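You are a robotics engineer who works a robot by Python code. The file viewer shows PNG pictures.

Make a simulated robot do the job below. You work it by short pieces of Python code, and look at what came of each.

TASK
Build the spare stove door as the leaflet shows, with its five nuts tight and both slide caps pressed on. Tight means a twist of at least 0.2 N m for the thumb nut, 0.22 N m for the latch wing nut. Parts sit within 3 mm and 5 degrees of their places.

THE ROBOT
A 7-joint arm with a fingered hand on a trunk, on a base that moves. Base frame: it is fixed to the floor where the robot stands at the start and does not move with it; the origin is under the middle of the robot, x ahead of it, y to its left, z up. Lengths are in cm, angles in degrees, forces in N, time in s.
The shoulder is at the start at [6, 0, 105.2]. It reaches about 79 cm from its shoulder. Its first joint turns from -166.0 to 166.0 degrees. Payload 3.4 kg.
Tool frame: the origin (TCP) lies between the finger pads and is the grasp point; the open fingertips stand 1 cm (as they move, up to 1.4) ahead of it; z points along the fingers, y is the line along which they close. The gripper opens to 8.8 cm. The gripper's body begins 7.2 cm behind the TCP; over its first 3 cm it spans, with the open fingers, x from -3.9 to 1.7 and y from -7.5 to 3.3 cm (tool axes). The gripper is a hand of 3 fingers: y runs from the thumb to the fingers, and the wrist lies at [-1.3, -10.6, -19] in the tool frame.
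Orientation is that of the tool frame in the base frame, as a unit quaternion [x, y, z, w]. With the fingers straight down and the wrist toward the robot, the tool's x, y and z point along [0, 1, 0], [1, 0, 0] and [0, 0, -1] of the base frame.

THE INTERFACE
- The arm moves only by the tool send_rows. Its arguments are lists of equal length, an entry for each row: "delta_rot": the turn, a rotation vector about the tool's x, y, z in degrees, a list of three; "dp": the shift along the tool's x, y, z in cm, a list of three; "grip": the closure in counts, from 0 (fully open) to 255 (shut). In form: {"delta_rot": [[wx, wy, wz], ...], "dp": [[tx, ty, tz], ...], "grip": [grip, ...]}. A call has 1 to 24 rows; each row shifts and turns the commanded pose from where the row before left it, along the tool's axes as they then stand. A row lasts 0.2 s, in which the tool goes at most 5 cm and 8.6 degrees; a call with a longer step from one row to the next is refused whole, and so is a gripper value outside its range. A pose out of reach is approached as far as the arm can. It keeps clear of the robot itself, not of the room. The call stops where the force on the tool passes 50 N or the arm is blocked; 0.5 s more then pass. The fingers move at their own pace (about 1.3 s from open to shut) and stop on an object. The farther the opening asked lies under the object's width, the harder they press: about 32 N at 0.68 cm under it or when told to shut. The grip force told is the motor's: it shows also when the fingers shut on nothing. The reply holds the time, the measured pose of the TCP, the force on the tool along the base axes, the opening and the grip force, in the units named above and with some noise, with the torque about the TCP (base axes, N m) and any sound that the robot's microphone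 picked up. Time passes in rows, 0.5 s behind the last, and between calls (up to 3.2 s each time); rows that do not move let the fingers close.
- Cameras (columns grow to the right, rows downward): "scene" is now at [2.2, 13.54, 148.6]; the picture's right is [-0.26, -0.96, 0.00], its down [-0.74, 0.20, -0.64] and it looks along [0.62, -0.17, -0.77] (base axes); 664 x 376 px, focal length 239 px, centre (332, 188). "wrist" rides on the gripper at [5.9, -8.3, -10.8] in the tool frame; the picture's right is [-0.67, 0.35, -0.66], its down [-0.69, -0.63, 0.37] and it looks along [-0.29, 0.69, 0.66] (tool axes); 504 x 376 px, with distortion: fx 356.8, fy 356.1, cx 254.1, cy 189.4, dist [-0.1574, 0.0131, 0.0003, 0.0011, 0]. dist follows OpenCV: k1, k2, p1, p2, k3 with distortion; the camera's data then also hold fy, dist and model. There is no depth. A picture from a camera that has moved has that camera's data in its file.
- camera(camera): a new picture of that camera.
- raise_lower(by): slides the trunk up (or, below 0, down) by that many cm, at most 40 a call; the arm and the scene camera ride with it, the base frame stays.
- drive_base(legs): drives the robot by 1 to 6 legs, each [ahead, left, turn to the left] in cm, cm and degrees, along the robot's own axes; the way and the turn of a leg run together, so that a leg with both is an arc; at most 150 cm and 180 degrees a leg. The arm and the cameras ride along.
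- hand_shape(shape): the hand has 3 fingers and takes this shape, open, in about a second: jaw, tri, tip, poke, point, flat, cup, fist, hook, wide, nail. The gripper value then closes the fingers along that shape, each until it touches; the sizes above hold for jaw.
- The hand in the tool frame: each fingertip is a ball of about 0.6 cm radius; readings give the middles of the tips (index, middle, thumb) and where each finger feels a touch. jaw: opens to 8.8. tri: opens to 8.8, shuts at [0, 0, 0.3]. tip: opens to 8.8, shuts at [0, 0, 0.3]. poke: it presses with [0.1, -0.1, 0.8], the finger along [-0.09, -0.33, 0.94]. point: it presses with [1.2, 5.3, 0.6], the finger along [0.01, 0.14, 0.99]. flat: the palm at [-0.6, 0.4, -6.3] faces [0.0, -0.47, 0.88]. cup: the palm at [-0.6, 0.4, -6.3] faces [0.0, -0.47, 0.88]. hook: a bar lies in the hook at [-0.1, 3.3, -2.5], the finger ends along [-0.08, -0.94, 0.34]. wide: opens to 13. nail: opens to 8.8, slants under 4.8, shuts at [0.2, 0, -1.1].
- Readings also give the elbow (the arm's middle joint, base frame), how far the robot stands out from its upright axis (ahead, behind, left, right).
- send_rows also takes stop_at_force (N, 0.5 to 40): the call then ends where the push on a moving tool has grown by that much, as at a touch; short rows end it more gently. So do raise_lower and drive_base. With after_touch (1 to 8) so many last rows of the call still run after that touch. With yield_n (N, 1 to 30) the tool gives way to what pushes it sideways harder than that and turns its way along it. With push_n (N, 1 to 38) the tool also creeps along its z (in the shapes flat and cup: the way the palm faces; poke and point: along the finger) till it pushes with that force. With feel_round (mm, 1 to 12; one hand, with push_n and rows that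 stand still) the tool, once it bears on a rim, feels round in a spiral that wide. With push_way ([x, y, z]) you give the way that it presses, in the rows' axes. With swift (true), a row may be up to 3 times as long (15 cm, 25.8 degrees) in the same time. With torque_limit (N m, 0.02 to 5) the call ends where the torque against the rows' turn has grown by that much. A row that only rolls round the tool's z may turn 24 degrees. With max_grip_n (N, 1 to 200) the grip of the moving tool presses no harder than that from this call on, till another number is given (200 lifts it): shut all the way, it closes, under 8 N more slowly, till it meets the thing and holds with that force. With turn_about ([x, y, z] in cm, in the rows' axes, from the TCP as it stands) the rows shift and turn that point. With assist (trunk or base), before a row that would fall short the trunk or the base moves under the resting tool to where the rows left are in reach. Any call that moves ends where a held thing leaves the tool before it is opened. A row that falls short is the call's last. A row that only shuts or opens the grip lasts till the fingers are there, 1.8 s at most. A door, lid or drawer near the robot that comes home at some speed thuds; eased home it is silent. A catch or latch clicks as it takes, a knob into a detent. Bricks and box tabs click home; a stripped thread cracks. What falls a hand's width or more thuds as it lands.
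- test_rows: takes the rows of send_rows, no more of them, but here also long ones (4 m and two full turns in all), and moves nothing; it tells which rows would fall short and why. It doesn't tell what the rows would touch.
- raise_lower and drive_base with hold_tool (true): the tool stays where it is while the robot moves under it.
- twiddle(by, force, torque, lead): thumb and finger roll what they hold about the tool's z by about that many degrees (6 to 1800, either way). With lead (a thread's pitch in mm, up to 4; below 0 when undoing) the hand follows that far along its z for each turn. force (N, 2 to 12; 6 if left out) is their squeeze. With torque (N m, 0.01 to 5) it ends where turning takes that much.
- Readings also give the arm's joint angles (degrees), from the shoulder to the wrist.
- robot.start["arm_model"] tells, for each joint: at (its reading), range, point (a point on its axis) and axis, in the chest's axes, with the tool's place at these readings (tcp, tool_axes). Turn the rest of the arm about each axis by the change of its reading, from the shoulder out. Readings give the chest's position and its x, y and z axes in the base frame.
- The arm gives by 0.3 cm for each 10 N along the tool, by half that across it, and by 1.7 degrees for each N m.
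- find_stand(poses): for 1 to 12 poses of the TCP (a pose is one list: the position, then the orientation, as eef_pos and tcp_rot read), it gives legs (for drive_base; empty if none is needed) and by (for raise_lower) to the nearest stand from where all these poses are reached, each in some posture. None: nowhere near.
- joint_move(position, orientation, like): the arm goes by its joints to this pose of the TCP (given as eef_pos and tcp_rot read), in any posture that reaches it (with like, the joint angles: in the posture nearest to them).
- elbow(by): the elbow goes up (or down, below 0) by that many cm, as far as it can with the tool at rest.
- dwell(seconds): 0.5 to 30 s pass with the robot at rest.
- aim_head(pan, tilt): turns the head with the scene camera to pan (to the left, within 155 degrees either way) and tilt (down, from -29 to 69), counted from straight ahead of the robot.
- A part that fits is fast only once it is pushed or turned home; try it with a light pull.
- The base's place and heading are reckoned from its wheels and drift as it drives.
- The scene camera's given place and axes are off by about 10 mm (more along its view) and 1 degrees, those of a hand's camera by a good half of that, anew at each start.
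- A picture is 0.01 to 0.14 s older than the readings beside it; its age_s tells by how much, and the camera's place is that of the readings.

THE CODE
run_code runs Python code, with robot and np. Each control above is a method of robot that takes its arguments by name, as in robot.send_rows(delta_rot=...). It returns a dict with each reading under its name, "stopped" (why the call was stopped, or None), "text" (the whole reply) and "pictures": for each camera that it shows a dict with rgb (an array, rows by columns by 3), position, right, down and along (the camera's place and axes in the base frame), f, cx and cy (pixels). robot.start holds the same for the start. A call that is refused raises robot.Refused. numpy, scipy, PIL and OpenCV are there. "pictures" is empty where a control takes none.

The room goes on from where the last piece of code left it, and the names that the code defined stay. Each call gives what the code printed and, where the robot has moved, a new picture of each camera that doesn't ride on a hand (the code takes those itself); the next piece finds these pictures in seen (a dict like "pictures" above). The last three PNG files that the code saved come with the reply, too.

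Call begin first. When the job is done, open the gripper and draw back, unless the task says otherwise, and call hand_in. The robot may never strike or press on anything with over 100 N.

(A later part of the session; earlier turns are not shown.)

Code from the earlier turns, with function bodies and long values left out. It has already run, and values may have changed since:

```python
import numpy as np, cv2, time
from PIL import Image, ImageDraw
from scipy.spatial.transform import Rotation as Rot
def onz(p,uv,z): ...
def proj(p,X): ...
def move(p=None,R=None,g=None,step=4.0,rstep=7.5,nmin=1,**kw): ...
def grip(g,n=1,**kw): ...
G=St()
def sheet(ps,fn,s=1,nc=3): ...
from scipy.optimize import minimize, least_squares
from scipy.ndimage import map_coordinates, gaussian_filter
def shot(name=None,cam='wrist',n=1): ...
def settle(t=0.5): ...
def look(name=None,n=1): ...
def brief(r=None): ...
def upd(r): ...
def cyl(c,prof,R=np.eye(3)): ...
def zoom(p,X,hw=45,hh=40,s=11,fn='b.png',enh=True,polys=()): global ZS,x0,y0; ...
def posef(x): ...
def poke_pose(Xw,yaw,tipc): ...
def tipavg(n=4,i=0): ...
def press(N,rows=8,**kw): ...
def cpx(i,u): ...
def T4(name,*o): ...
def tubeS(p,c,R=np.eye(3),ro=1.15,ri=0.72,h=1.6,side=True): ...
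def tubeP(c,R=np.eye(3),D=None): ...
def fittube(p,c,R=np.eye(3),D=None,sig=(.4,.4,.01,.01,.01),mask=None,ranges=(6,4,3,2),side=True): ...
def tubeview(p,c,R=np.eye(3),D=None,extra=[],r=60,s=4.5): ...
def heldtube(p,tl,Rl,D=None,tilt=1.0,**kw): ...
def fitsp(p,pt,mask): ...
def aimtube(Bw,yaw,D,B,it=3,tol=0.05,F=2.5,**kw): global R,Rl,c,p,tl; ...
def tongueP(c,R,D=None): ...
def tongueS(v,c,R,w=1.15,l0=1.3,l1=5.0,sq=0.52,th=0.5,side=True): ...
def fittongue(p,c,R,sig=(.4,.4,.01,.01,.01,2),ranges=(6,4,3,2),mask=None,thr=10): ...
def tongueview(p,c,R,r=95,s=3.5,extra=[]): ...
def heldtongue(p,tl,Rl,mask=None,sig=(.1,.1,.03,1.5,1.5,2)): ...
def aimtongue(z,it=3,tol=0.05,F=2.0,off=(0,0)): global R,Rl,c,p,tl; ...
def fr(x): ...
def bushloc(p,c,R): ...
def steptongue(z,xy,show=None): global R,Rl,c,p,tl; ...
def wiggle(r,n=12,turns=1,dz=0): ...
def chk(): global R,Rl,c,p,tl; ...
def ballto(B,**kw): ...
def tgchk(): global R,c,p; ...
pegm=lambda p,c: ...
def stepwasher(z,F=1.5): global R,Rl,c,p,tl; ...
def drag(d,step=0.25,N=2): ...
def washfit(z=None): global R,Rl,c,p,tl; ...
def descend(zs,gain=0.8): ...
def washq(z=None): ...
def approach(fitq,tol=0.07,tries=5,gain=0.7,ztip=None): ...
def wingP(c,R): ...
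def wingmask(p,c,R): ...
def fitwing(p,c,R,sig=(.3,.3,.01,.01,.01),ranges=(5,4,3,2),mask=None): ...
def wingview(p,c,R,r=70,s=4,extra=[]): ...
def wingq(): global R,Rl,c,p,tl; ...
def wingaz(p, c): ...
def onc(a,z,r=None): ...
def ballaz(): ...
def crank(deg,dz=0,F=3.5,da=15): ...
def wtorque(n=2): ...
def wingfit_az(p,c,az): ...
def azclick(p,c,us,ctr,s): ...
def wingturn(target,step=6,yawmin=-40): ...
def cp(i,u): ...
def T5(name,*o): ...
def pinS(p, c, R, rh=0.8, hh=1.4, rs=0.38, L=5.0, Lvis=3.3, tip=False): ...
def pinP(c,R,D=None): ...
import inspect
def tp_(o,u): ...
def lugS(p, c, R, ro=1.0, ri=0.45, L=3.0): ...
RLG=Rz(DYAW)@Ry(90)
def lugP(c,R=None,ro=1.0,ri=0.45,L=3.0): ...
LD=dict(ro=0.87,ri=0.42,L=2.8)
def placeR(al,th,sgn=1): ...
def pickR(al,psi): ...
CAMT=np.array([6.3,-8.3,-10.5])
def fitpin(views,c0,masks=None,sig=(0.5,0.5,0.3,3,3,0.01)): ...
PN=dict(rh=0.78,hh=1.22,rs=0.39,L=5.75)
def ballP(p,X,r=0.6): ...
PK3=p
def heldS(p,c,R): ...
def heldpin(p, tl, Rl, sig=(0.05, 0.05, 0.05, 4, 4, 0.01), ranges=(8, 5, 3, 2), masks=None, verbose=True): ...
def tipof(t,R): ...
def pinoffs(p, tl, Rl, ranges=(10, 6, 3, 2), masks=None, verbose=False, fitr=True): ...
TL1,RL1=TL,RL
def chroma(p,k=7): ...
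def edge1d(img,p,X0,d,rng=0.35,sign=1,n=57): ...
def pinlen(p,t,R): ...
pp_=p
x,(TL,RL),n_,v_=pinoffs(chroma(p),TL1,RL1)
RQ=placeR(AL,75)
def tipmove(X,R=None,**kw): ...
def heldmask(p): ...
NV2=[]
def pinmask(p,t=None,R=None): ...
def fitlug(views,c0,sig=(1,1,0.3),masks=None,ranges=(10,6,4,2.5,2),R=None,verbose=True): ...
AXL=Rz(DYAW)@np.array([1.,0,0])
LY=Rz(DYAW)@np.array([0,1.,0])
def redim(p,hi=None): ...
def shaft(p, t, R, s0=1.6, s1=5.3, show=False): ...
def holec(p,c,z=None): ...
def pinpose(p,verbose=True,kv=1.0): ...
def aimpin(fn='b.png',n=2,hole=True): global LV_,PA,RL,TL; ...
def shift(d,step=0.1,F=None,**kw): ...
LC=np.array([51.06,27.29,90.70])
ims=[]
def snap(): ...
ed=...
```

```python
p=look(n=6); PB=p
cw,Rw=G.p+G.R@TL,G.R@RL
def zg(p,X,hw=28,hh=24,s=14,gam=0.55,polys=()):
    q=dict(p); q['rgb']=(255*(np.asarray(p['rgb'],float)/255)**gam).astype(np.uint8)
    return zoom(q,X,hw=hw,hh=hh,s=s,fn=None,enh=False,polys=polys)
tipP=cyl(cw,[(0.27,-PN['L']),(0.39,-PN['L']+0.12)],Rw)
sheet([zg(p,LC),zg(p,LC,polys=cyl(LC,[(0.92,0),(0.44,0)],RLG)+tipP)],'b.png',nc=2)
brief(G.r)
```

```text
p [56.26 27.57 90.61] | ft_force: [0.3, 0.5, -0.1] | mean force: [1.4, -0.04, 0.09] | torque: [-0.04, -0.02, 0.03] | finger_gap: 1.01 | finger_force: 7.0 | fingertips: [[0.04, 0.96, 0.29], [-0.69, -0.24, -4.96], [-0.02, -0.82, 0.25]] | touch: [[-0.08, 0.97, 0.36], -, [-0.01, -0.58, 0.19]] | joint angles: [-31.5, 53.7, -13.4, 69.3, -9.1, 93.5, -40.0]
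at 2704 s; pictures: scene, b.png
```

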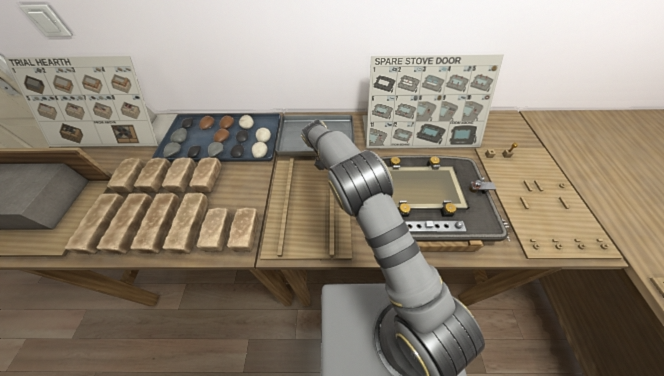

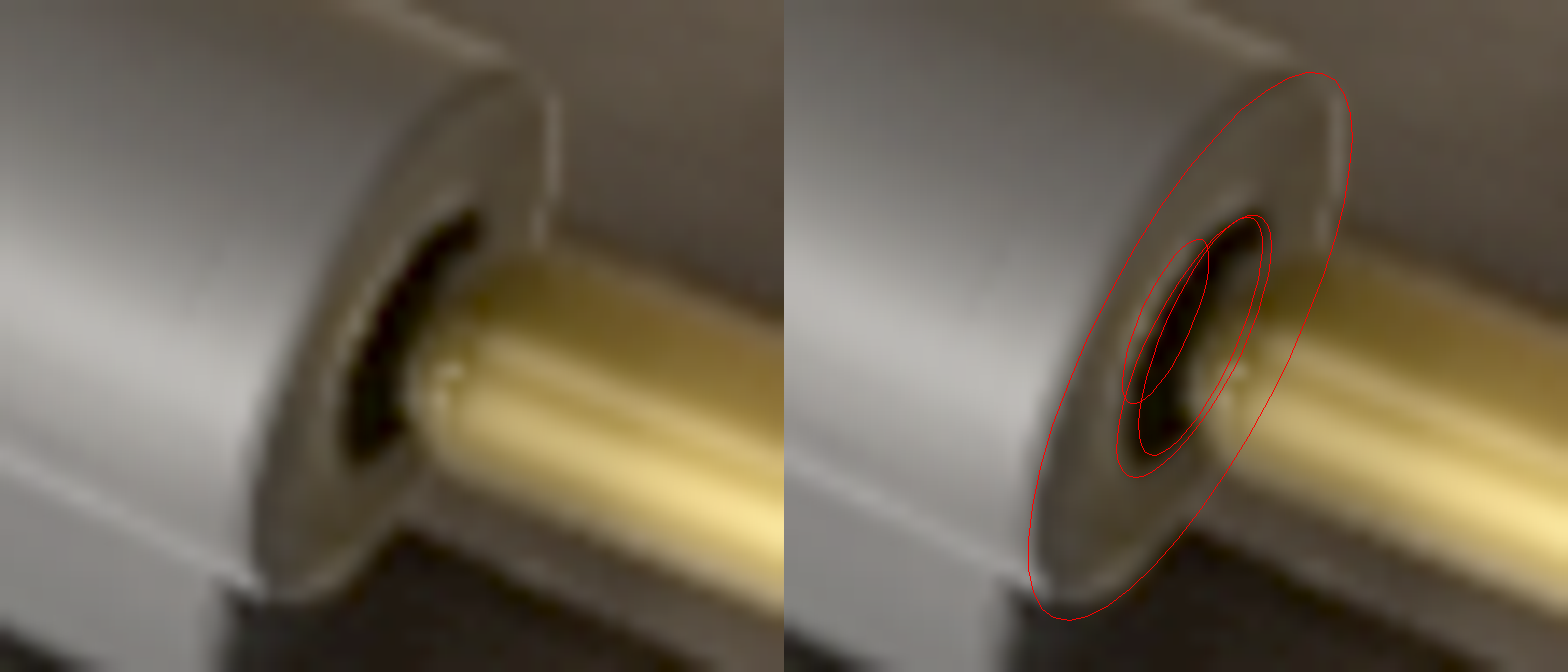

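```python
ims=[]
def snap():
    ims.append(zg(PA,LC,hw=28,hh=22,s=9))
r=shift(AXL*0.6,step=0.15); settle(); ed=aimpin(None,hole=False); snap()
a=RL1[:,2]; vt=CAMT-(TL1-0.68*a); vt-=a*(vt@a); vt/=np.linalg.norm(vt); nt=np.cross(a,vt)
VW=RQ@vt; NW=RQ@nt; print(VW,NW)
def steer(x,dv,it=2,tol=0.04):
    global ed
    for i in range(it):
        e=AXL*ed[0]+LY*ed[1]+[0,0,ed[2]]; d=AXL*x+VW*dv-e
        if i and np.linalg.norm(d-AXL*(d@AXL))<tol: break
        r=shift(d,step=0.15,F=2); settle(); ed=aimpin(None,hole=False)
steer(0.3,0.25,it=3); snap()
sheet(ims,'b.png',nc=3)
```

```text
lat head -0.16 tip -0.44 ax -0.18 r 0.38 n 10 | dv -0.18
lug [51.06 27.29 90.7 ] tip-hole [ 0.52  0.3  -0.6 ] n -0.63 v -0.26 yaw -0.7 pitch(tip up) -3.9 tcp [56.87 27.57 90.65] F [0.11, 0.02, -0.46]
[0.   0.66 0.75] [-0.01 -0.75  0.66]
lat head -0.14 tip -0.20 ax -0.20 r 0.36 n 10 | dv -0.04
lug [51.06 27.29 90.7 ] tip-hole [0.24 0.02 0.53] n 0.34 v 0.40 yaw -0.0 pitch(tip up) -1.1 tcp [56.59 27.37 91.51] F [0.09, 0.18, -0.14]
lat head -0.04 tip 0.14 ax -0.18 r 0.36 n 10 | dv 0.12
lug [51.06 27.29 90.7 ] tip-hole [ 0.33 -0.03  0.5 ] n 0.36 v 0.35 yaw 0.8 pitch(tip up) 2.2 tcp [56.69 27.47 91.13] F [0.25, 0.31, -0.73]
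lat head -0.04 tip -0.31 ax -0.34 r 0.38 n 11 | dv -0.18
lug [51.06 27.29 90.7 ] tip-hole [ 0.25  0.32 -0.22] n -0.39 v 0.05 yaw -0.7 pitch(tip up) -3.9 tcp [56.6  27.69 90.94] F [0.11, 0.16, -0.44]
at 2713 s; pictures: scene, b.png
```

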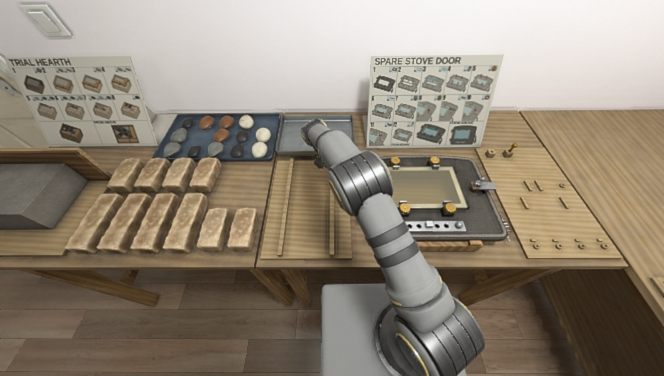

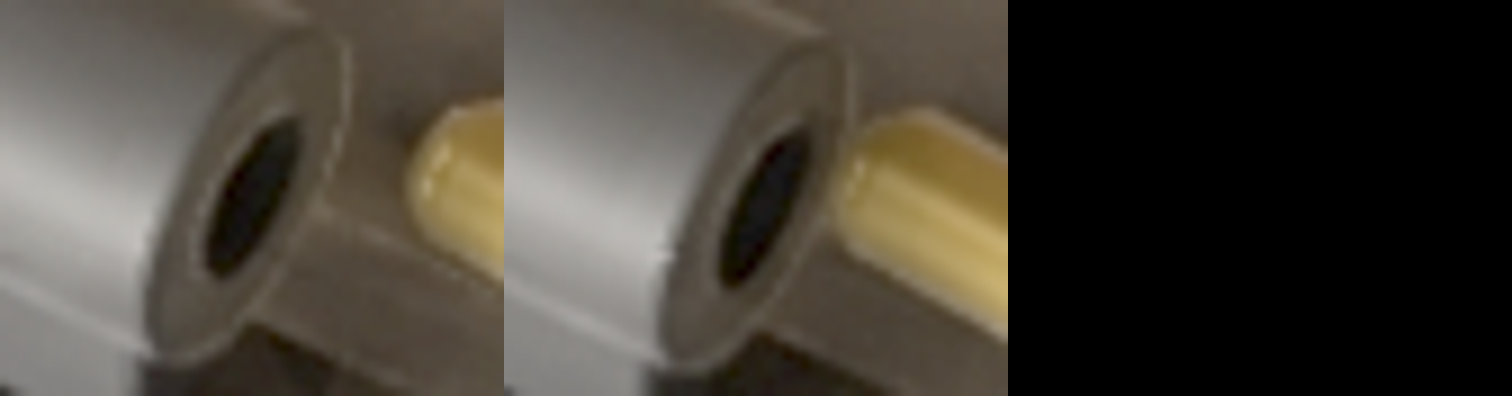

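```python
r=shift(AXL*0.6,step=0.15); settle()
ims=[]
for i in range(8):
    r=upd(robot.dwell(seconds=0.5)); p=shot()
    print(r['clock'],np.round(shaft(p,TL1,RL1),2),r['finger_force'],r['finger_gap'],r['fingertips'][0],r['fingertips'][2],r['touch'])
cw,Rw=G.p+G.R@TL1,G.R@RL1
zoom(p,cw-Rw[:,2]*2.5,hw=90,hh=70,s=7,fn='b.png',enh=False,polys=pinP(cw,Rw));
```

```text
2715.4 [-0.05 -0.2  -0.19  0.34  4.  ] 7.4 0.91 [0.06, 0.88, 0.22] [-0.01, -0.92, 0.14] [[0.12, 0.88, 0.32], None, [0.11, -0.61, 0.21]]
2715.9 [-0.17 -0.12 -0.19  0.34  5.  ] 6.8 0.91 [0.06, 0.88, 0.22] [-0.01, -0.92, 0.14] [[0.11, 0.83, 0.34], None, [0.1, -0.62, 0.17]]
2716.4 [-0.17 -0.08 -0.2   0.32  4.  ] 7.3 0.91 [0.06, 0.88, 0.22] [-0.01, -0.92, 0.14] [[0.1, 0.93, 0.35], None, [0.11, -0.71, 0.21]]
2717.0 [-0.14 -0.09 -0.19  0.32  4.  ] 7.1 0.91 [0.06, 0.88, 0.22] [-0.01, -0.92, 0.14] [[0.12, 0.92, 0.29], None, [0.1, -0.66, 0.15]]
2717.5 [-0.14 -0.12 -0.19  0.34  4.  ] 7.0 0.91 [0.06, 0.88, 0.22] [-0.01, -0.92, 0.14] [[0.08, 0.9, 0.37], None, [0.07, -0.54, 0.15]]
2718.0 [-0.04  0.25 -0.22  0.29  6.  ] 7.3 0.95 [0.06, 0.88, 0.22] [-0.15, -0.92, 0.17] [[0.17, 0.9, 0.28], None, [0.0, -0.64, 0.2]]
2718.5 [-0.07  0.13 -0.19  0.37 10.  ] 6.6 0.94 [0.06, 0.88, 0.22] [-0.11, -0.98, 0.2] [[0.09, 0.91, 0.22], None, [-0.03, -0.7, 0.1]]
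2719.0 [-0.07 -0.07 -0.18  0.38  9.  ] 7.1 0.69 [-0.02, 0.95, 0.27] [0.08, -0.89, 0.21] [[0.15, 0.95, 0.3], None, [-0.05, -0.54, 0.23]]
at 2719 s; pictures: scene, b.png
```

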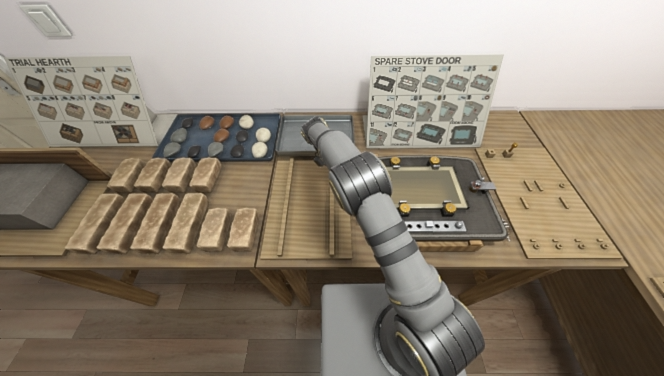

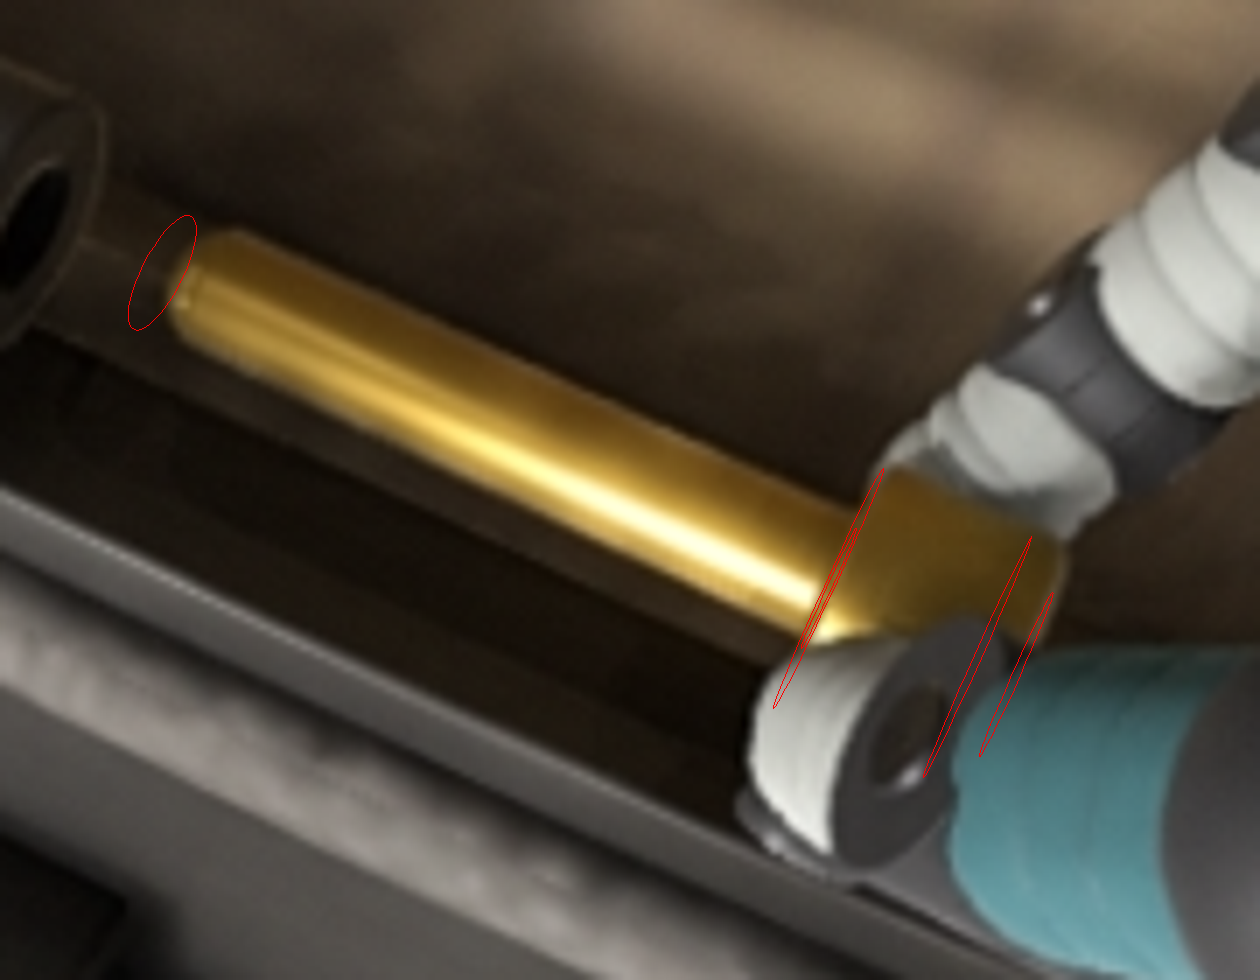

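```python
def yel(p):
    A=np.asarray(p['rgb'],float); return np.maximum(np.maximum(A[...,0]-1.6*A[...,2],0),np.clip((A[...,0]-225)*4,0,110)*(A[...,2]<A[...,0]-8))
def halfedge(pr,i0,step,din=8,dout=8):
    ref=np.percentile(pr[max(i0-10,0):i0+10],50); i=i0
    while 0<i<len(pr)-1 and pr[i]>max(0.15*ref,10): i+=step
    out=np.clip(i+step*4,0,len(pr)-1); inn=int(np.clip(i-step*13,0,len(pr)-1)); h=(pr[inn]+pr[out])/2; i=inn
    while 0<i<len(pr)-1 and pr[i]>h: i+=step
    j=i-step; return j+step*(pr[j]-h)/max(pr[j]-pr[i],1e-6)
def pinmeas(p,t=None,R=None,s1=5.2):
    t=TL1 if t is None else t; R=RL1 if R is None else R
    img=yel(p); cw=np.array(p['tcp'])+np.array(p['Rt'])@t; Rw=np.array(p['Rt'])@R; a=Rw[:,2]
    v=p['position']-cw; v-=a*(v@a); v/=np.linalg.norm(v); n=np.cross(a,v)
    def prof(X0,d,u): uv=proj(p,X0+u[:,None]*d); return map_coordinates(img,[uv[:,1],uv[:,0]],order=1)
    u=np.linspace(-1.2,1.2,241); rows=[]
    for s in np.linspace(1.7,s1,18):
        pr=prof(cw-a*s,n,u); i0=int(np.argmax(gaussian_filter(pr,18))); idx=np.where(pr>14)[0]; idx=idx[np.abs(idx-i0)<75]
        if len(idx)<30: continue
        e1=halfedge(pr,idx[0]+16,-1); e2=halfedge(pr,idx[-1]-16,1); rows.append((s,(e1+e2)/200-1.2,(e2-e1)/200))
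    rows=np.array(rows); ok=np.abs(rows[:,2]-np.median(rows[:,2]))<0.025
    k=np.polyfit(rows[ok,0],rows[ok,1],1); l0,l1=np.polyval(k,[0.68,PN['L']]); w=np.linspace(-1,1,201)
    tip=np.median([halfedge(prof(cw+n*(l1+o)+v*0.25-a*PN['L'],-a,w),45,1)/100-1 for o in (-0.12,-0.06,0,0.06,0.12)])
    sl=(l1-l0)/(PN['L']-0.68)
    top=np.median([halfedge(prof(cw+n*(l0+o),a,w),60,1)/100-1-o*sl for o in (-0.45,-0.35,-0.25,-0.15)])
    return np.array([l0,l1,tip,top,tip+top,np.median(rows[:,2]),ok.sum()])
np.set_printoptions(precision=3,suppress=True)
for nm_,q in [('ref',PK3),('level',pp_)]+[('nv',q) for q in NV2]+[('contact',PB),('last',PA),('now',p)]: print(nm_,pinmeas(q))
Image.fromarray(np.clip(np.hstack([yel(q)[170:300,120:300] for q in (PK3,pp_,p)])*2,0,255).astype(np.uint8)).resize((1620,390),Image.BICUBIC).save('b.png')
```

```text
ref [ 0.003  0.008 -0.031 -0.026 -0.058  0.341 18.   ]
level [ 0.011  0.222 -0.024  0.012 -0.012  0.359 18.   ]
nv [-0.097  0.046 -0.038 -0.024 -0.062  0.373 17.   ]
nv [-0.023  0.051 -0.084 -0.051 -0.136  0.341 18.   ]
nv [ 0.214  0.24  -0.023 -0.265 -0.288  0.605  6.   ]
contact [-0.146  0.113 -0.207  0.126 -0.081  0.444 11.   ]
last [ 0.02  -0.4   -0.179 -0.082 -0.261  0.375  8.   ]
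now [-0.07  -0.101 -0.159 -0.032 -0.192  0.424  3.   ]
at 2719 s; pictures: b.png
```

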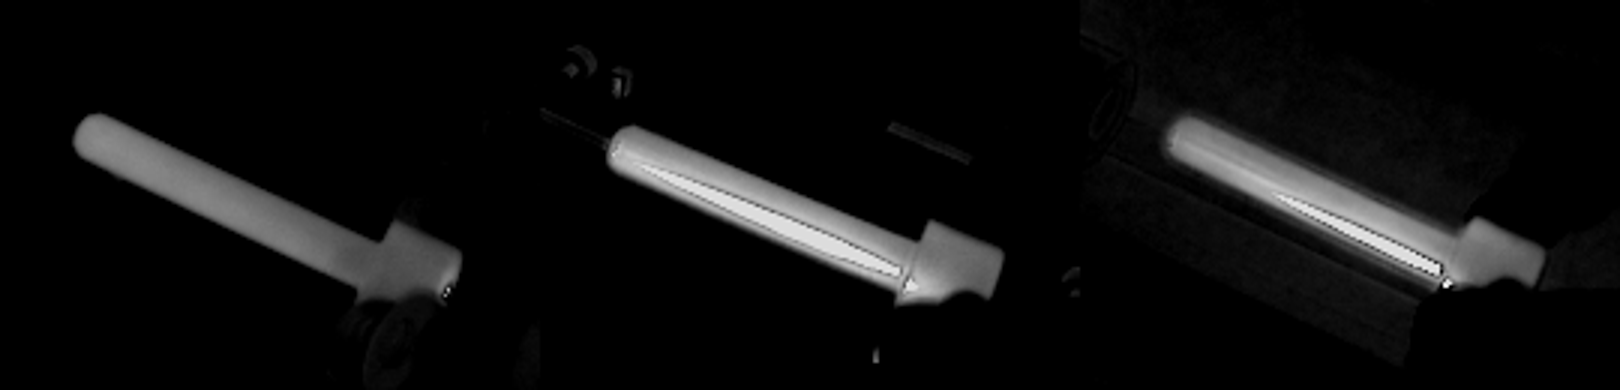

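```python
def pinmeas(p,sgn=1,s1=5.2):
    t,R=TL1,RL1
    A=np.asarray(p['rgb'],float); img=np.sqrt(np.minimum(A@[0.45,0.5,0.05],170 if sgn>0 else 255)+3)*sgn
    cw=np.array(p['tcp'])+np.array(p['Rt'])@t; Rw=np.array(p['Rt'])@R; a=Rw[:,2]
    v=p['position']-cw; v-=a*(v@a); v/=np.linalg.norm(v); n=np.cross(a,v)
    def samp_(P): uv=proj(p,P.reshape(-1,3)); return map_coordinates(img,[uv[:,1],uv[:,0]],order=3).reshape(P.shape[:-1])
    u=np.linspace(-1.4,1.4,281); ss=np.linspace(1.6,s1,25)
    I=samp_(cw-ss[:,None,None]*a+u[None,:,None]*n); Gd=np.gradient(gaussian_filter(I,(0,1.5)),axis=1)
    f=(ss-0.68)/(PN['L']-0.68); ii=np.arange(len(ss))
    def sc(l0,l1,r):
        c=(l0+(l1-l0)*f+1.4)*100
        return (np.clip(map_coordinates(Gd,[ii,c-r*100],order=1),-0.1,0.35)+np.clip(-map_coordinates(Gd,[ii,c+r*100],order=1),-0.1,0.35)).mean()
    b=max((sc(l0,l1,0.385),l0,l1) for l0 in np.arange(-0.3,0.31,0.03) for l1 in np.arange(-0.8,0.81,0.03))
    o=minimize(lambda x:-sc(*x),[b[1],b[2],0.385],method='Nelder-Mead',options=dict(initial_simplex=np.array([b[1],b[2],0.385])+np.r_[np.zeros((1,3)),np.eye(3)*0.02],xatol=1e-3,fatol=1e-5))
    l0,l1,r=o.x; w=np.linspace(-0.6,0.6,121); sl=(l1-l0)/(PN['L']-0.68)
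    def end(X0s,d):
        I=samp_(np.array(X0s)[:,None,:]+w[None,:,None]*d).mean(0); g=-np.gradient(gaussian_filter(I,1.5))
        pk=[i for i in range(2,len(g)-2) if g[i]>=g[i-1] and g[i]>=g[i+1] and g[i]>0.45*g.max()]; i=pk[-1]
        lo,hi=max(i-5,0),i+6; ww=np.clip(g[lo:hi]-0.5*g[i],0,None); return (w[lo:hi]*ww).sum()/ww.sum()
    tip=end([cw+n*(l1+o)+v*0.25-a*PN['L'] for o in (-0.12,-0.06,0,0.06,0.12)],-a)
    top=end([cw+n*(l0+o)+a*o*sl for o in (-0.45,-0.35,-0.25,-0.15)],a)
    return np.array([l0,l1,tip,top,tip+top,r,-o.fun])
for nm_,q,sg in [('ref',PK3,-1)]+[('nv',q,1) for q in NV2[2:]]+[('contact',PB,1),('last',PA,1),('now',p,1)]: print(nm_,pinmeas(q,sg))
for i in range(4):
    r=upd(robot.dwell(seconds=0.5)); p=look(n=3); print(r['clock'],pinmeas(p),r['fingertips'][0],r['fingertips'][2])
```

```text
ref [ 0.002  0.002 -0.003 -0.112 -0.116  0.378  0.617]
nv [-0.045  0.029  0.025 -0.014  0.011  0.388  0.532]
contact [-0.194  0.128  0.077  0.116  0.193  0.394  0.689]
last [-0.06  -0.32   0.007  0.028  0.036  0.385  0.7  ]
now [-0.06  -0.08  -0.163  0.055 -0.108  0.385  0.7  ]
2719.5 [-0.06  -0.11  -0.157  0.047 -0.11   0.385  0.7  ] [-0.02, 0.95, 0.27] [0.08, -0.89, 0.21]
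2720.5 [-0.06  -0.11  -0.159  0.047 -0.112  0.385  0.7  ] [-0.02, 0.95, 0.27] [0.08, -0.89, 0.21]
2721.6 [-0.06  -0.11  -0.158  0.046 -0.112  0.385  0.7  ] [-0.02, 0.95, 0.27] [0.08, -0.89, 0.21]
2722.6 [-0.06  -0.11  -0.157  0.047 -0.11   0.385  0.7  ] [-0.02, 0.95, 0.27] [0.08, -0.89, 0.21]
at 2723 s; pictures: scene
```

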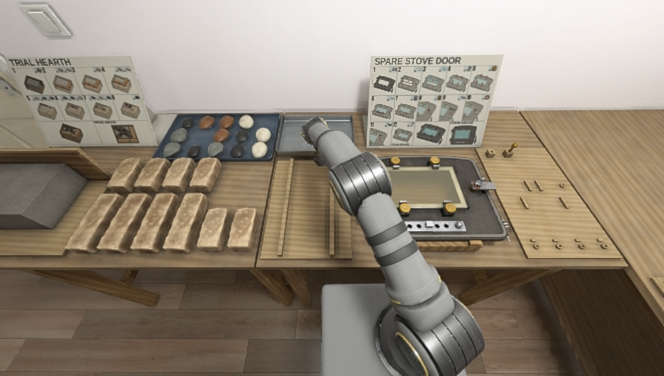

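```python
src=inspect.getsource(pinmeas).replace("np.clip(map_coordinates(Gd,[ii,c-r*100],order=1),-0.1,0.35)+np.clip(-map_coordinates(Gd,[ii,c+r*100],order=1),-0.1,0.35)","np.tanh(map_coordinates(Gd,[ii,c-r*100],order=1)/0.6)+np.tanh(-map_coordinates(Gd,[ii,c+r*100],order=1)/0.6)")
PMSRC=src; exec(src)
L0=0.0; DVF=None
def pinpose(p,verbose=True):
    global PM
    m=pinmeas(p); PM=m; l0,l1,tip,top,dl=m[:5]
    a=RL1[:,2]; pp=TL1-0.68*a; v=CAMT-pp; v-=a*(v@a); Dc=np.linalg.norm(v); v/=Dc; n=np.cross(a,v)
    lever=(CAMT-tipof(TL1,RL1))@a/Dc
    dv=(dl-L0)/lever if DVF is None else DVF(l0,l1)
    h=pp+n*l0+a*top+v*l0*v[1]/n[1]; tp=tipof(TL1,RL1)+n*l1+v*dv+a*top; z=(h-tp)/np.linalg.norm(h-tp); xx=np.cross(n,z); xx/=np.linalg.norm(xx)
    w=np.cross([0,1,0],a); dd=n*l1+v*dv
    if verbose: print('meas',m.round(2),'dv %.2f | tip along y %.2f, pivot %.2f'%(dv,dd[1],dd@w))
    return h+0.68*z,np.c_[xx,np.cross(z,xx),z],n,v
ed=aimpin(None)
def square():
    global RQ
    d=G.R@RL[:,2]; ax=np.cross(d,AXL); Rn=Rot.from_rotvec(ax).as_matrix()@G.R; tp=G.p+G.R@tipof(TL,RL)
    RQ=Rn; return Rn
Rn=square()
r=move(LC+AXL*0.9-Rn@tipof(TL,RL),Rn,step=0.2,rstep=1,stop_at_force=3); settle(); ed=aimpin()
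```

```text
meas [-0.08 -0.1  -0.16  0.05 -0.11  0.4   1.5 ] dv -0.31 | tip along y 0.26, pivot 0.21
lug [51.099 27.254 90.7  ] tip-hole [ 1.02  0.1  -0.24] n -0.24 v -0.12 yaw 1.9 pitch(tip up) -2.7 tcp [57.36  27.66  90.879] F [-0.1, 0.13, -0.6]
meas [-0.05 -0.05  0.44 -0.02  0.42  0.4   1.42] dv 1.25 | tip along y -0.65, pivot -1.06
lug [51.022 27.258 90.7  ] tip-hole [1.05 0.96 1.17] n 0.07 v 1.56 yaw -11.2 pitch(tip up) 12.9 tcp [57.167 27.371 90.879] F [-0.19, 0.02, -0.3]
at 2726 s; pictures: scene, b.png
```

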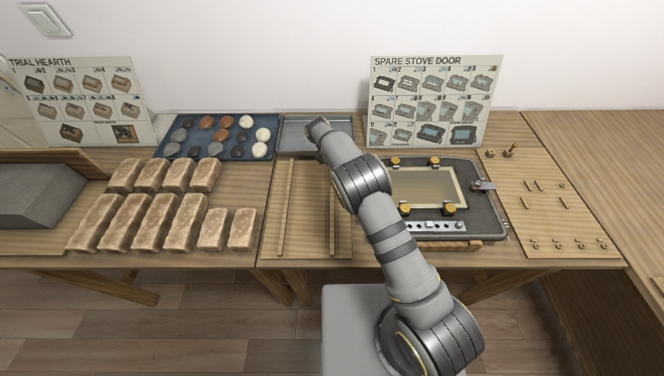

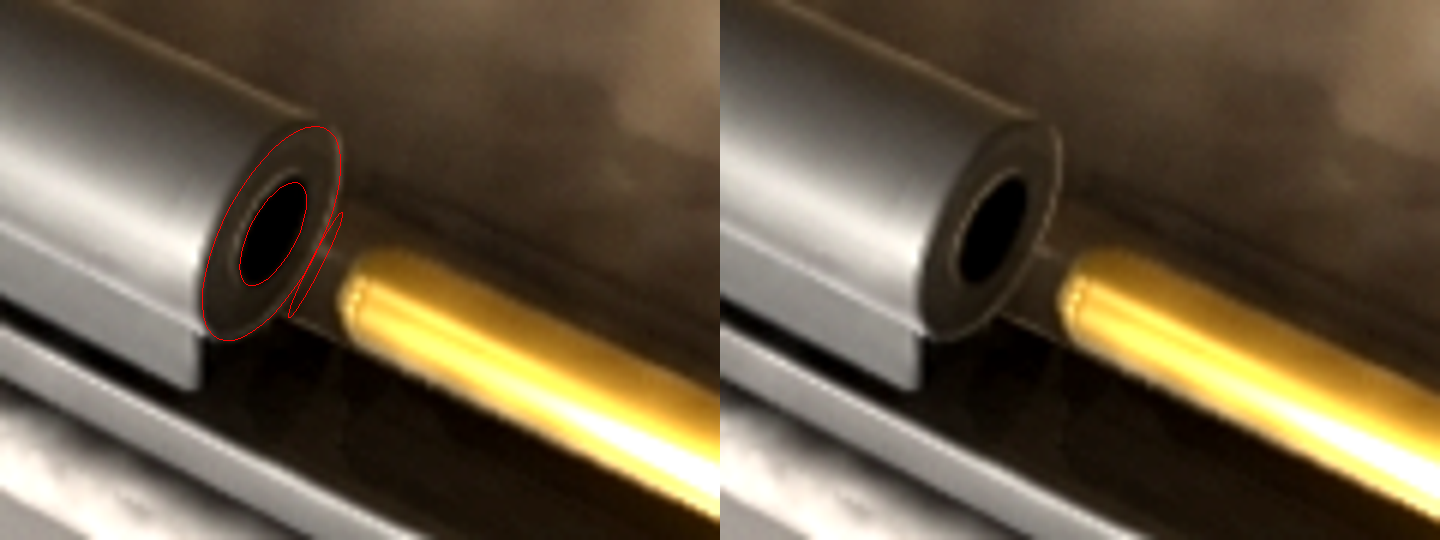

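```python
src=PMSRC.replace("pk=[i for i in range(2,len(g)-2) if g[i]>=g[i-1] and g[i]>=g[i+1] and g[i]>0.45*g.max()]; i=pk[-1]","pk=[i for i in range(15,len(g)-(45 if d@a<0 else 25)) if g[i]>=g[i-1] and g[i]>=g[i+1] and g[i]>0.6*g[15:-30].max()]; i=pk[-1] if pk else 60")
PMSRC=src; exec(src)
print(pinmeas(PA))
for i in range(2):
    upd(robot.dwell(seconds=0.5)); ed=aimpin(None)
```

```text
[-0.05  -0.05  -0.045 -0.016 -0.062  0.4    1.424]
meas [-0.05 -0.05 -0.05 -0.02 -0.06  0.4   1.4 ] dv -0.19 | tip along y 0.14, pivot 0.13
lug [51.021 27.255 90.7  ] tip-hole [0.82 0.04 0.14] n 0.07 v 0.17 yaw -0.7 pitch(tip up) 1.2 tcp [57.167 27.371 90.879] F [0.33, -0.05, -0.57]
meas [-0.05 -0.05 -0.05 -0.02 -0.07  0.4   1.43] dv -0.19 | tip along y 0.15, pivot 0.13
lug [51.022 27.261 90.7  ] tip-hole [0.82 0.03 0.13] n 0.07 v 0.16 yaw -0.7 pitch(tip up) 1.1 tcp [57.167 27.37  90.879] F [0.02, 0.25, -0.27]
at 2728 s; pictures: scene
```

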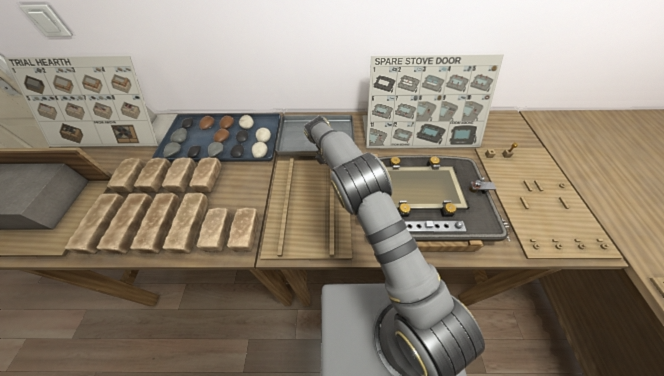

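```python
LC=np.array([51.04,27.27,90.70])
PIV=0.15
DVF=lambda l0,l1: -0.56*((0.55*PIV-l1)/0.83)-0.83*PIV
VW=RQ@vt; NW=RQ@nt
ims=[]
ed=aimpin(None,hole=False)
def errs():
    e=AXL*ed[0]+LY*ed[1]+[0,0,ed[2]]; return e@NW,e@VW
def attempt(dv,x0=0.25,adv=0.6,F=1.2,it=4,tol=0.06):
    global ed
    for i in range(it):
        en,ev=errs()
        if abs(en)<tol and abs(ev-dv)<tol*1.3 and abs(ed[0]-x0)<0.15: break
        r=shift(AXL*(x0-ed[0])-NW*en*0.85+VW*(dv-ev)*0.85,step=0.2,F=2); settle(); ed=aimpin(None,hole=False)
    else:
        en,ev=errs()
        if abs(en)>0.09 or abs(ev-dv)>0.12: print('not centred'); snap(); return False
    snap(); r=shift(-AXL*adv,step=0.1,F=F); print('STOP',r['stopped']); settle(); ed=aimpin(None,hole=False); snap(); return r['stopped'] is None
ok=attempt(0.1)
sheet(ims,'b.png',nc=3)
```

```text
meas [-0.05 -0.05 -0.05 -0.02 -0.06  0.4   1.41] dv -0.21 | tip along y 0.16, pivot 0.15
lug [51.04 27.27 90.7 ] tip-hole [0.8  0.   0.12] n 0.08 v 0.13 yaw -0.5 pitch(tip up) 0.9 tcp [57.167 27.37  90.879] F [-0.03, 0.09, -0.19]
meas [-0.05 -0.05 -0.01 -0.04 -0.05  0.4   1.5 ] dv -0.21 | tip along y 0.16, pivot 0.15
lug [51.04 27.27 90.7 ] tip-hole [0.25 0.16 0.  ] n -0.11 v 0.12 yaw -0.5 pitch(tip up) 1.0 tcp [56.638 27.528 90.753] F [-0.16, -0.11, -0.73]
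meas [-0.05 -0.05 -0.01 -0.04 -0.05  0.4   1.49] dv -0.21 | tip along y 0.16, pivot 0.15
lug [51.04 27.27 90.7 ] tip-hole [0.25 0.16 0.  ] n -0.11 v 0.12 yaw -0.5 pitch(tip up) 1.0 tcp [56.638 27.528 90.753] F [-0.29, -0.19, -0.67]
meas [-0.03 -0.03 -0.02 -0.02 -0.04  0.39  1.35] dv -0.20 | tip along y 0.14, pivot 0.15
lug [51.04 27.27 90.7 ] tip-hole [0.26 0.08 0.06] n -0.01 v 0.11 yaw -0.5 pitch(tip up) 1.0 tcp [56.632 27.452 90.799] F [0.37, -0.16, -0.26]
STOP None
meas [-0.02 -0.05 -0.27 -0.03 -0.3   0.4   1.37] dv -0.21 | tip along y 0.16, pivot 0.15
lug [51.04 27.27 90.7 ] tip-hole [-0.39 -0.    0.06] n 0.04 v 0.02 yaw -0.6 pitch(tip up) 0.6 tcp [55.995 27.375 90.812] F [0.01, -0.11, -0.29]
at 2736 s; pictures: scene, b.png
```

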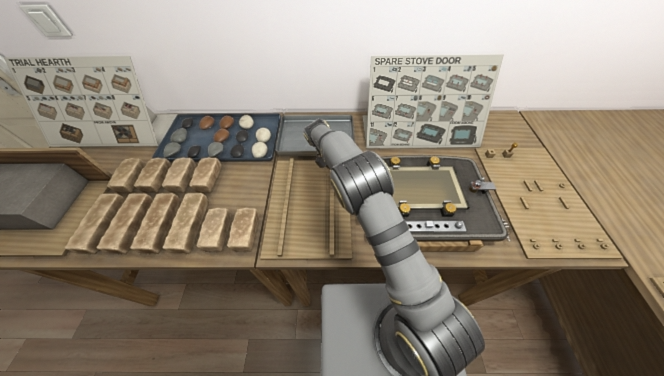

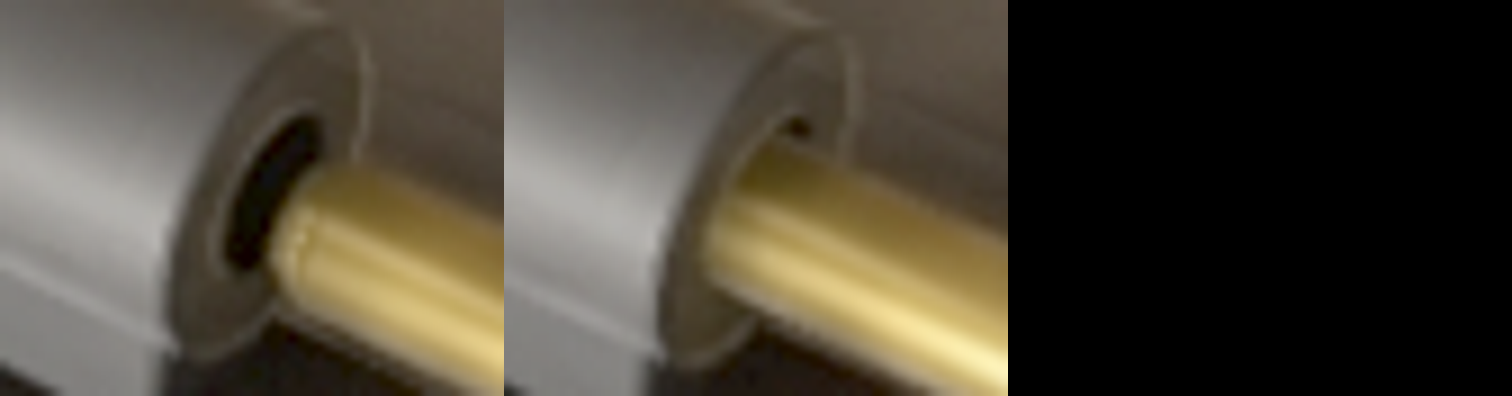

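```python
ims=[]
def wide(): ims.append(zg(look(n=2),LC-[0.5,0,0],hw=110,hh=70,s=3,gam=0.7))
for d in (1.2,1.4,1.1):
    r=shift(-AXL*d,step=0.15,F=3); print(r['stopped']); settle(); print(G.p,G.r['mean force'],'depth',-(G.p+G.R@tipof(TL,RL)-LC)@AXL); wide()
    if r['stopped']: break
sheet(ims,'b.png',nc=2)
```

```text
None
[54.807 27.342 90.744] [-0.08, -0.07, -0.35] depth 1.574645514117034
None
[53.303 27.335 90.839] [0.3, 0.76, -0.99] depth 3.0783208045231
None
[52.124 27.46  90.673] [0.11, 0.49, 0.05] depth 4.258219019634794
at 2746 s; pictures: scene, b.png
```

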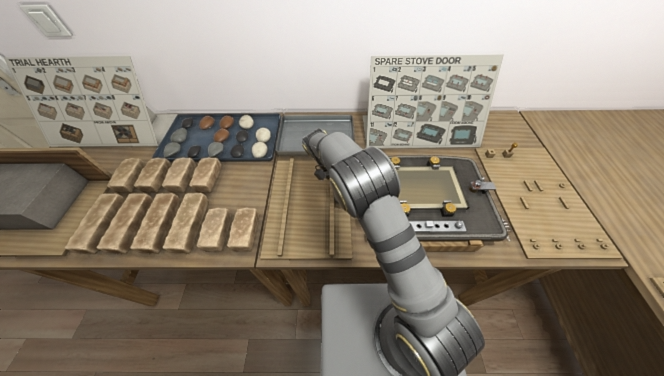

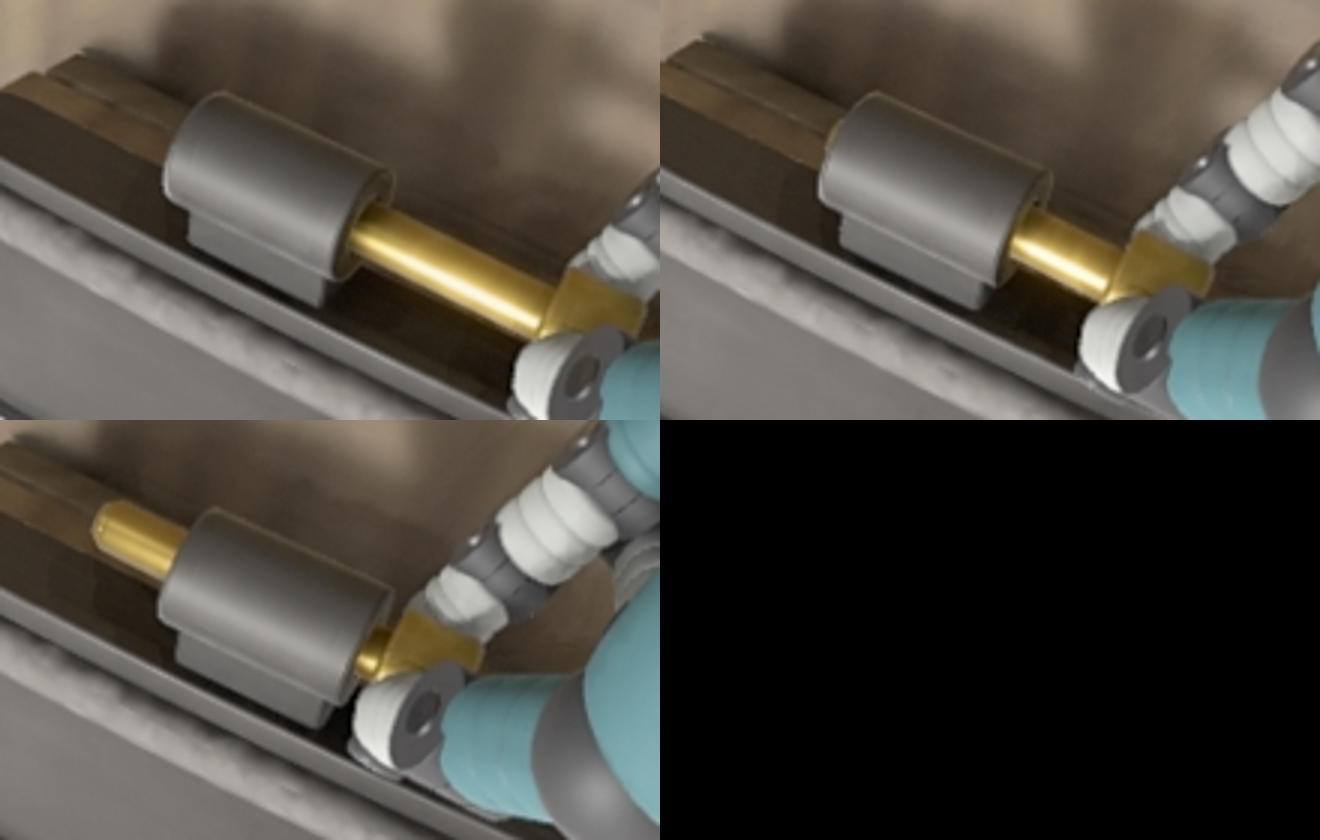

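```python
ims=[]
r=shift(-AXL*0.8,step=0.08,F=4); print(r['stopped']); settle(); print(G.p,G.r['mean force'],'depth',-(G.p+G.R@tipof(TL,RL)-LC)@AXL); wide()
print(r['text'])
sheet(ims,'b.png',nc=1,s=1.5)
```

```text
stopped in row 10: the force on the tool changed by as much as was asked; the commanded pose now lies on the row's line, as far along as the tool got
[51.706 27.504 90.755] [1.7, 1.15, -0.68] depth 4.677201718270497
clock: 2748.5
eef_pos: [51.64, 27.66, 90.7]
tcp_rot: [0.16, 0.756, -0.59, -0.235]
ft_force: [1.7, 1.6, -0.6]
torque: [0.03, 0.0, -0.03]
finger_gap: 0.54
finger_force: 7.2
shape: tip
fingertips: [[0.04, 0.85, 0.3], [-0.69, -0.24, -4.96], [0.02, -0.89, 0.27]]
touch: [[0.14, 0.77, 0.33], -, [0.03, -0.71, 0.21]]
joint angles: [-33.1, 47.0, -12.2, 82.0, -8.0, 90.9, -36.7]
elbow: [38.32, 30.45, 120.8]
joints allow a turn about the tool's z of: [160.0, -40.0]
trunk travel left (down, up): [-52.8, 6.2]
robot x, y, heading: [14.28, 19.08, 0.7]
stands out: [55.4, 27.0, 27.7, 27.7]
chest position: [14.35, 19.22, 105.61]
chest axes: [[0.9999, 0.014, -0.0001], [-0.014, 0.9999, -0.0011], [0.0001, 0.0011, 1.0]]
head pan, tilt: [0.0, 54.9]
stopped in row 10: the force on the tool changed by as much as was asked; the commanded pose now lies on the row's line, as far along as the tool got
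at 2750 s; pictures: scene, b.png
```

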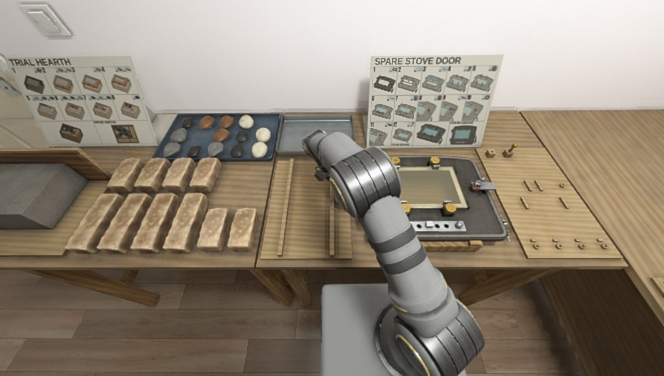

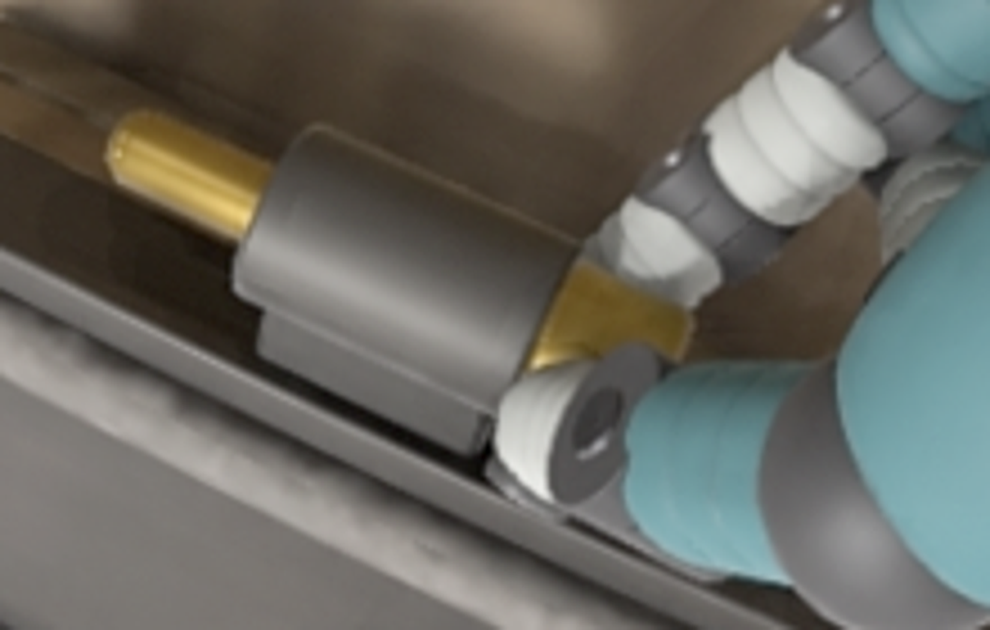

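```python
ims=[]
r=grip(165); print(r['finger_gap'],r['ft_force']); settle(); wide()
r=shift(-G.R[:,2]*2.5,step=0.4,F=3); print(r['stopped']); settle(); wide()
PZ1=look(n=3)
cP=LC+AXL*PN['hh']
a=zg(PZ1,LC-[0.8,0,0],hw=90,hh=60,s=6,gam=0.7,polys=pinP(cP,RLG)+lugP(LC,**LD))
sheet(ims,'b.png',nc=2); Image.fromarray(a).save('a.png')
```

```text
2.95 [-0.6, 0.2, -0.4]
None
at 2756 s; pictures: scene, b.png, a.png
```

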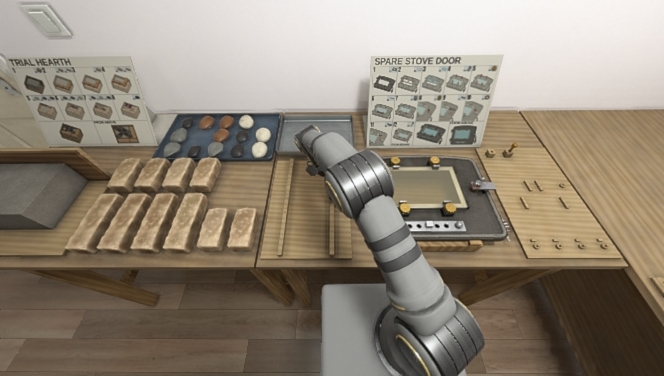

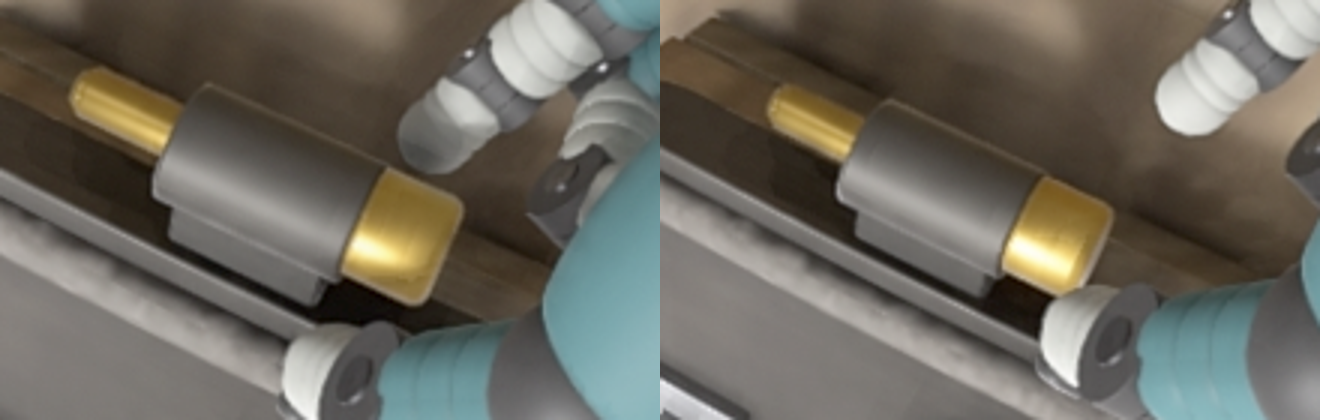

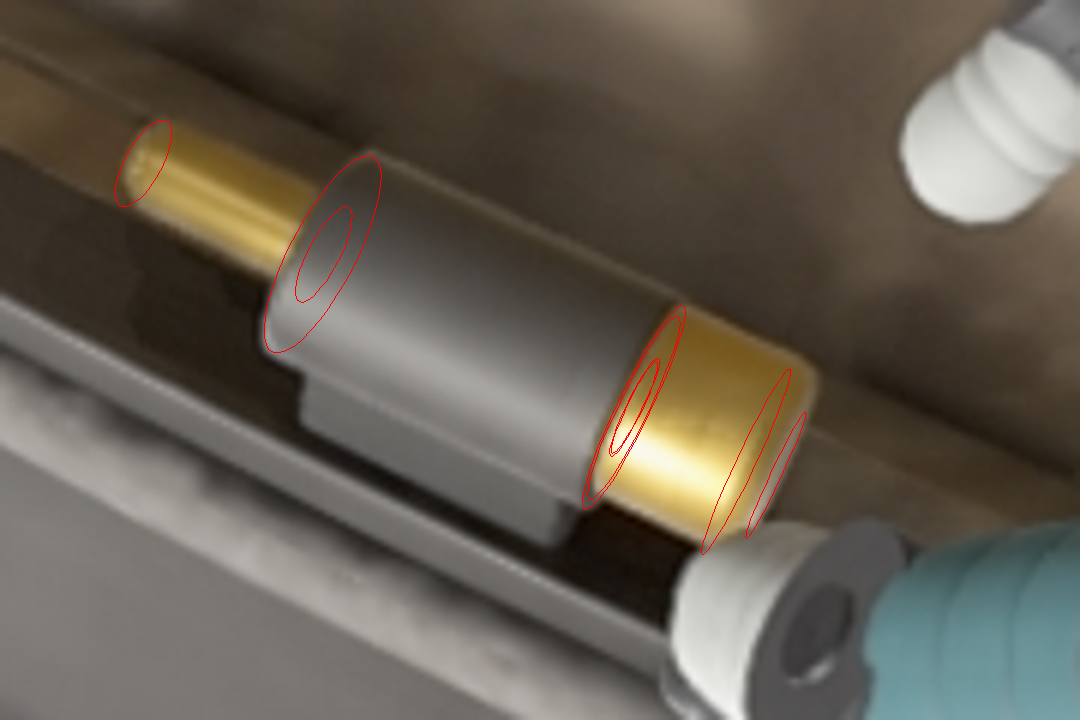

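```python
def pushhead(LCx,F=8):
    R=G.R.copy()
    shift(AXL*1.6,step=0.5); grip(255,max_grip_n=20)
    X=LCx+AXL*(PN['hh']+0.6+0.9)
    r=move(X-R@[0,0,0.3],R,step=0.4,stop_at_force=3); print(r['stopped']); settle(); wide()
    r=shift(-AXL*1.8,step=0.1,F=F); print(r['stopped'],r['ft_force'],(G.p+G.R@[0,0,0.3]-LCx)@AXL, r['text'].split('\n')[-2:]); settle(); print(G.r['mean force']); wide()
    shift(AXL*1.5,step=0.3); shift(-G.R[:,2]*2,step=0.5); settle(); wide()
ims=[]
pushhead(LC)
sheet(ims,'b.png',nc=2)
```

```text
None
stopped in row 15: the force on the tool changed by as much as was asked; the commanded pose now lies on the row's line, as far along as the tool got [3.1, 0.0, -0.8] 1.8398449742360836 ['head pan, tilt: [0.0, 54.9]', "stopped in row 15: the force on the tool changed by as much as was asked; the commanded pose now lies on the row's line, as far along as the tool got"]
[3.49, -0.53, 0.08]
at 2774 s; pictures: scene, b.png
```

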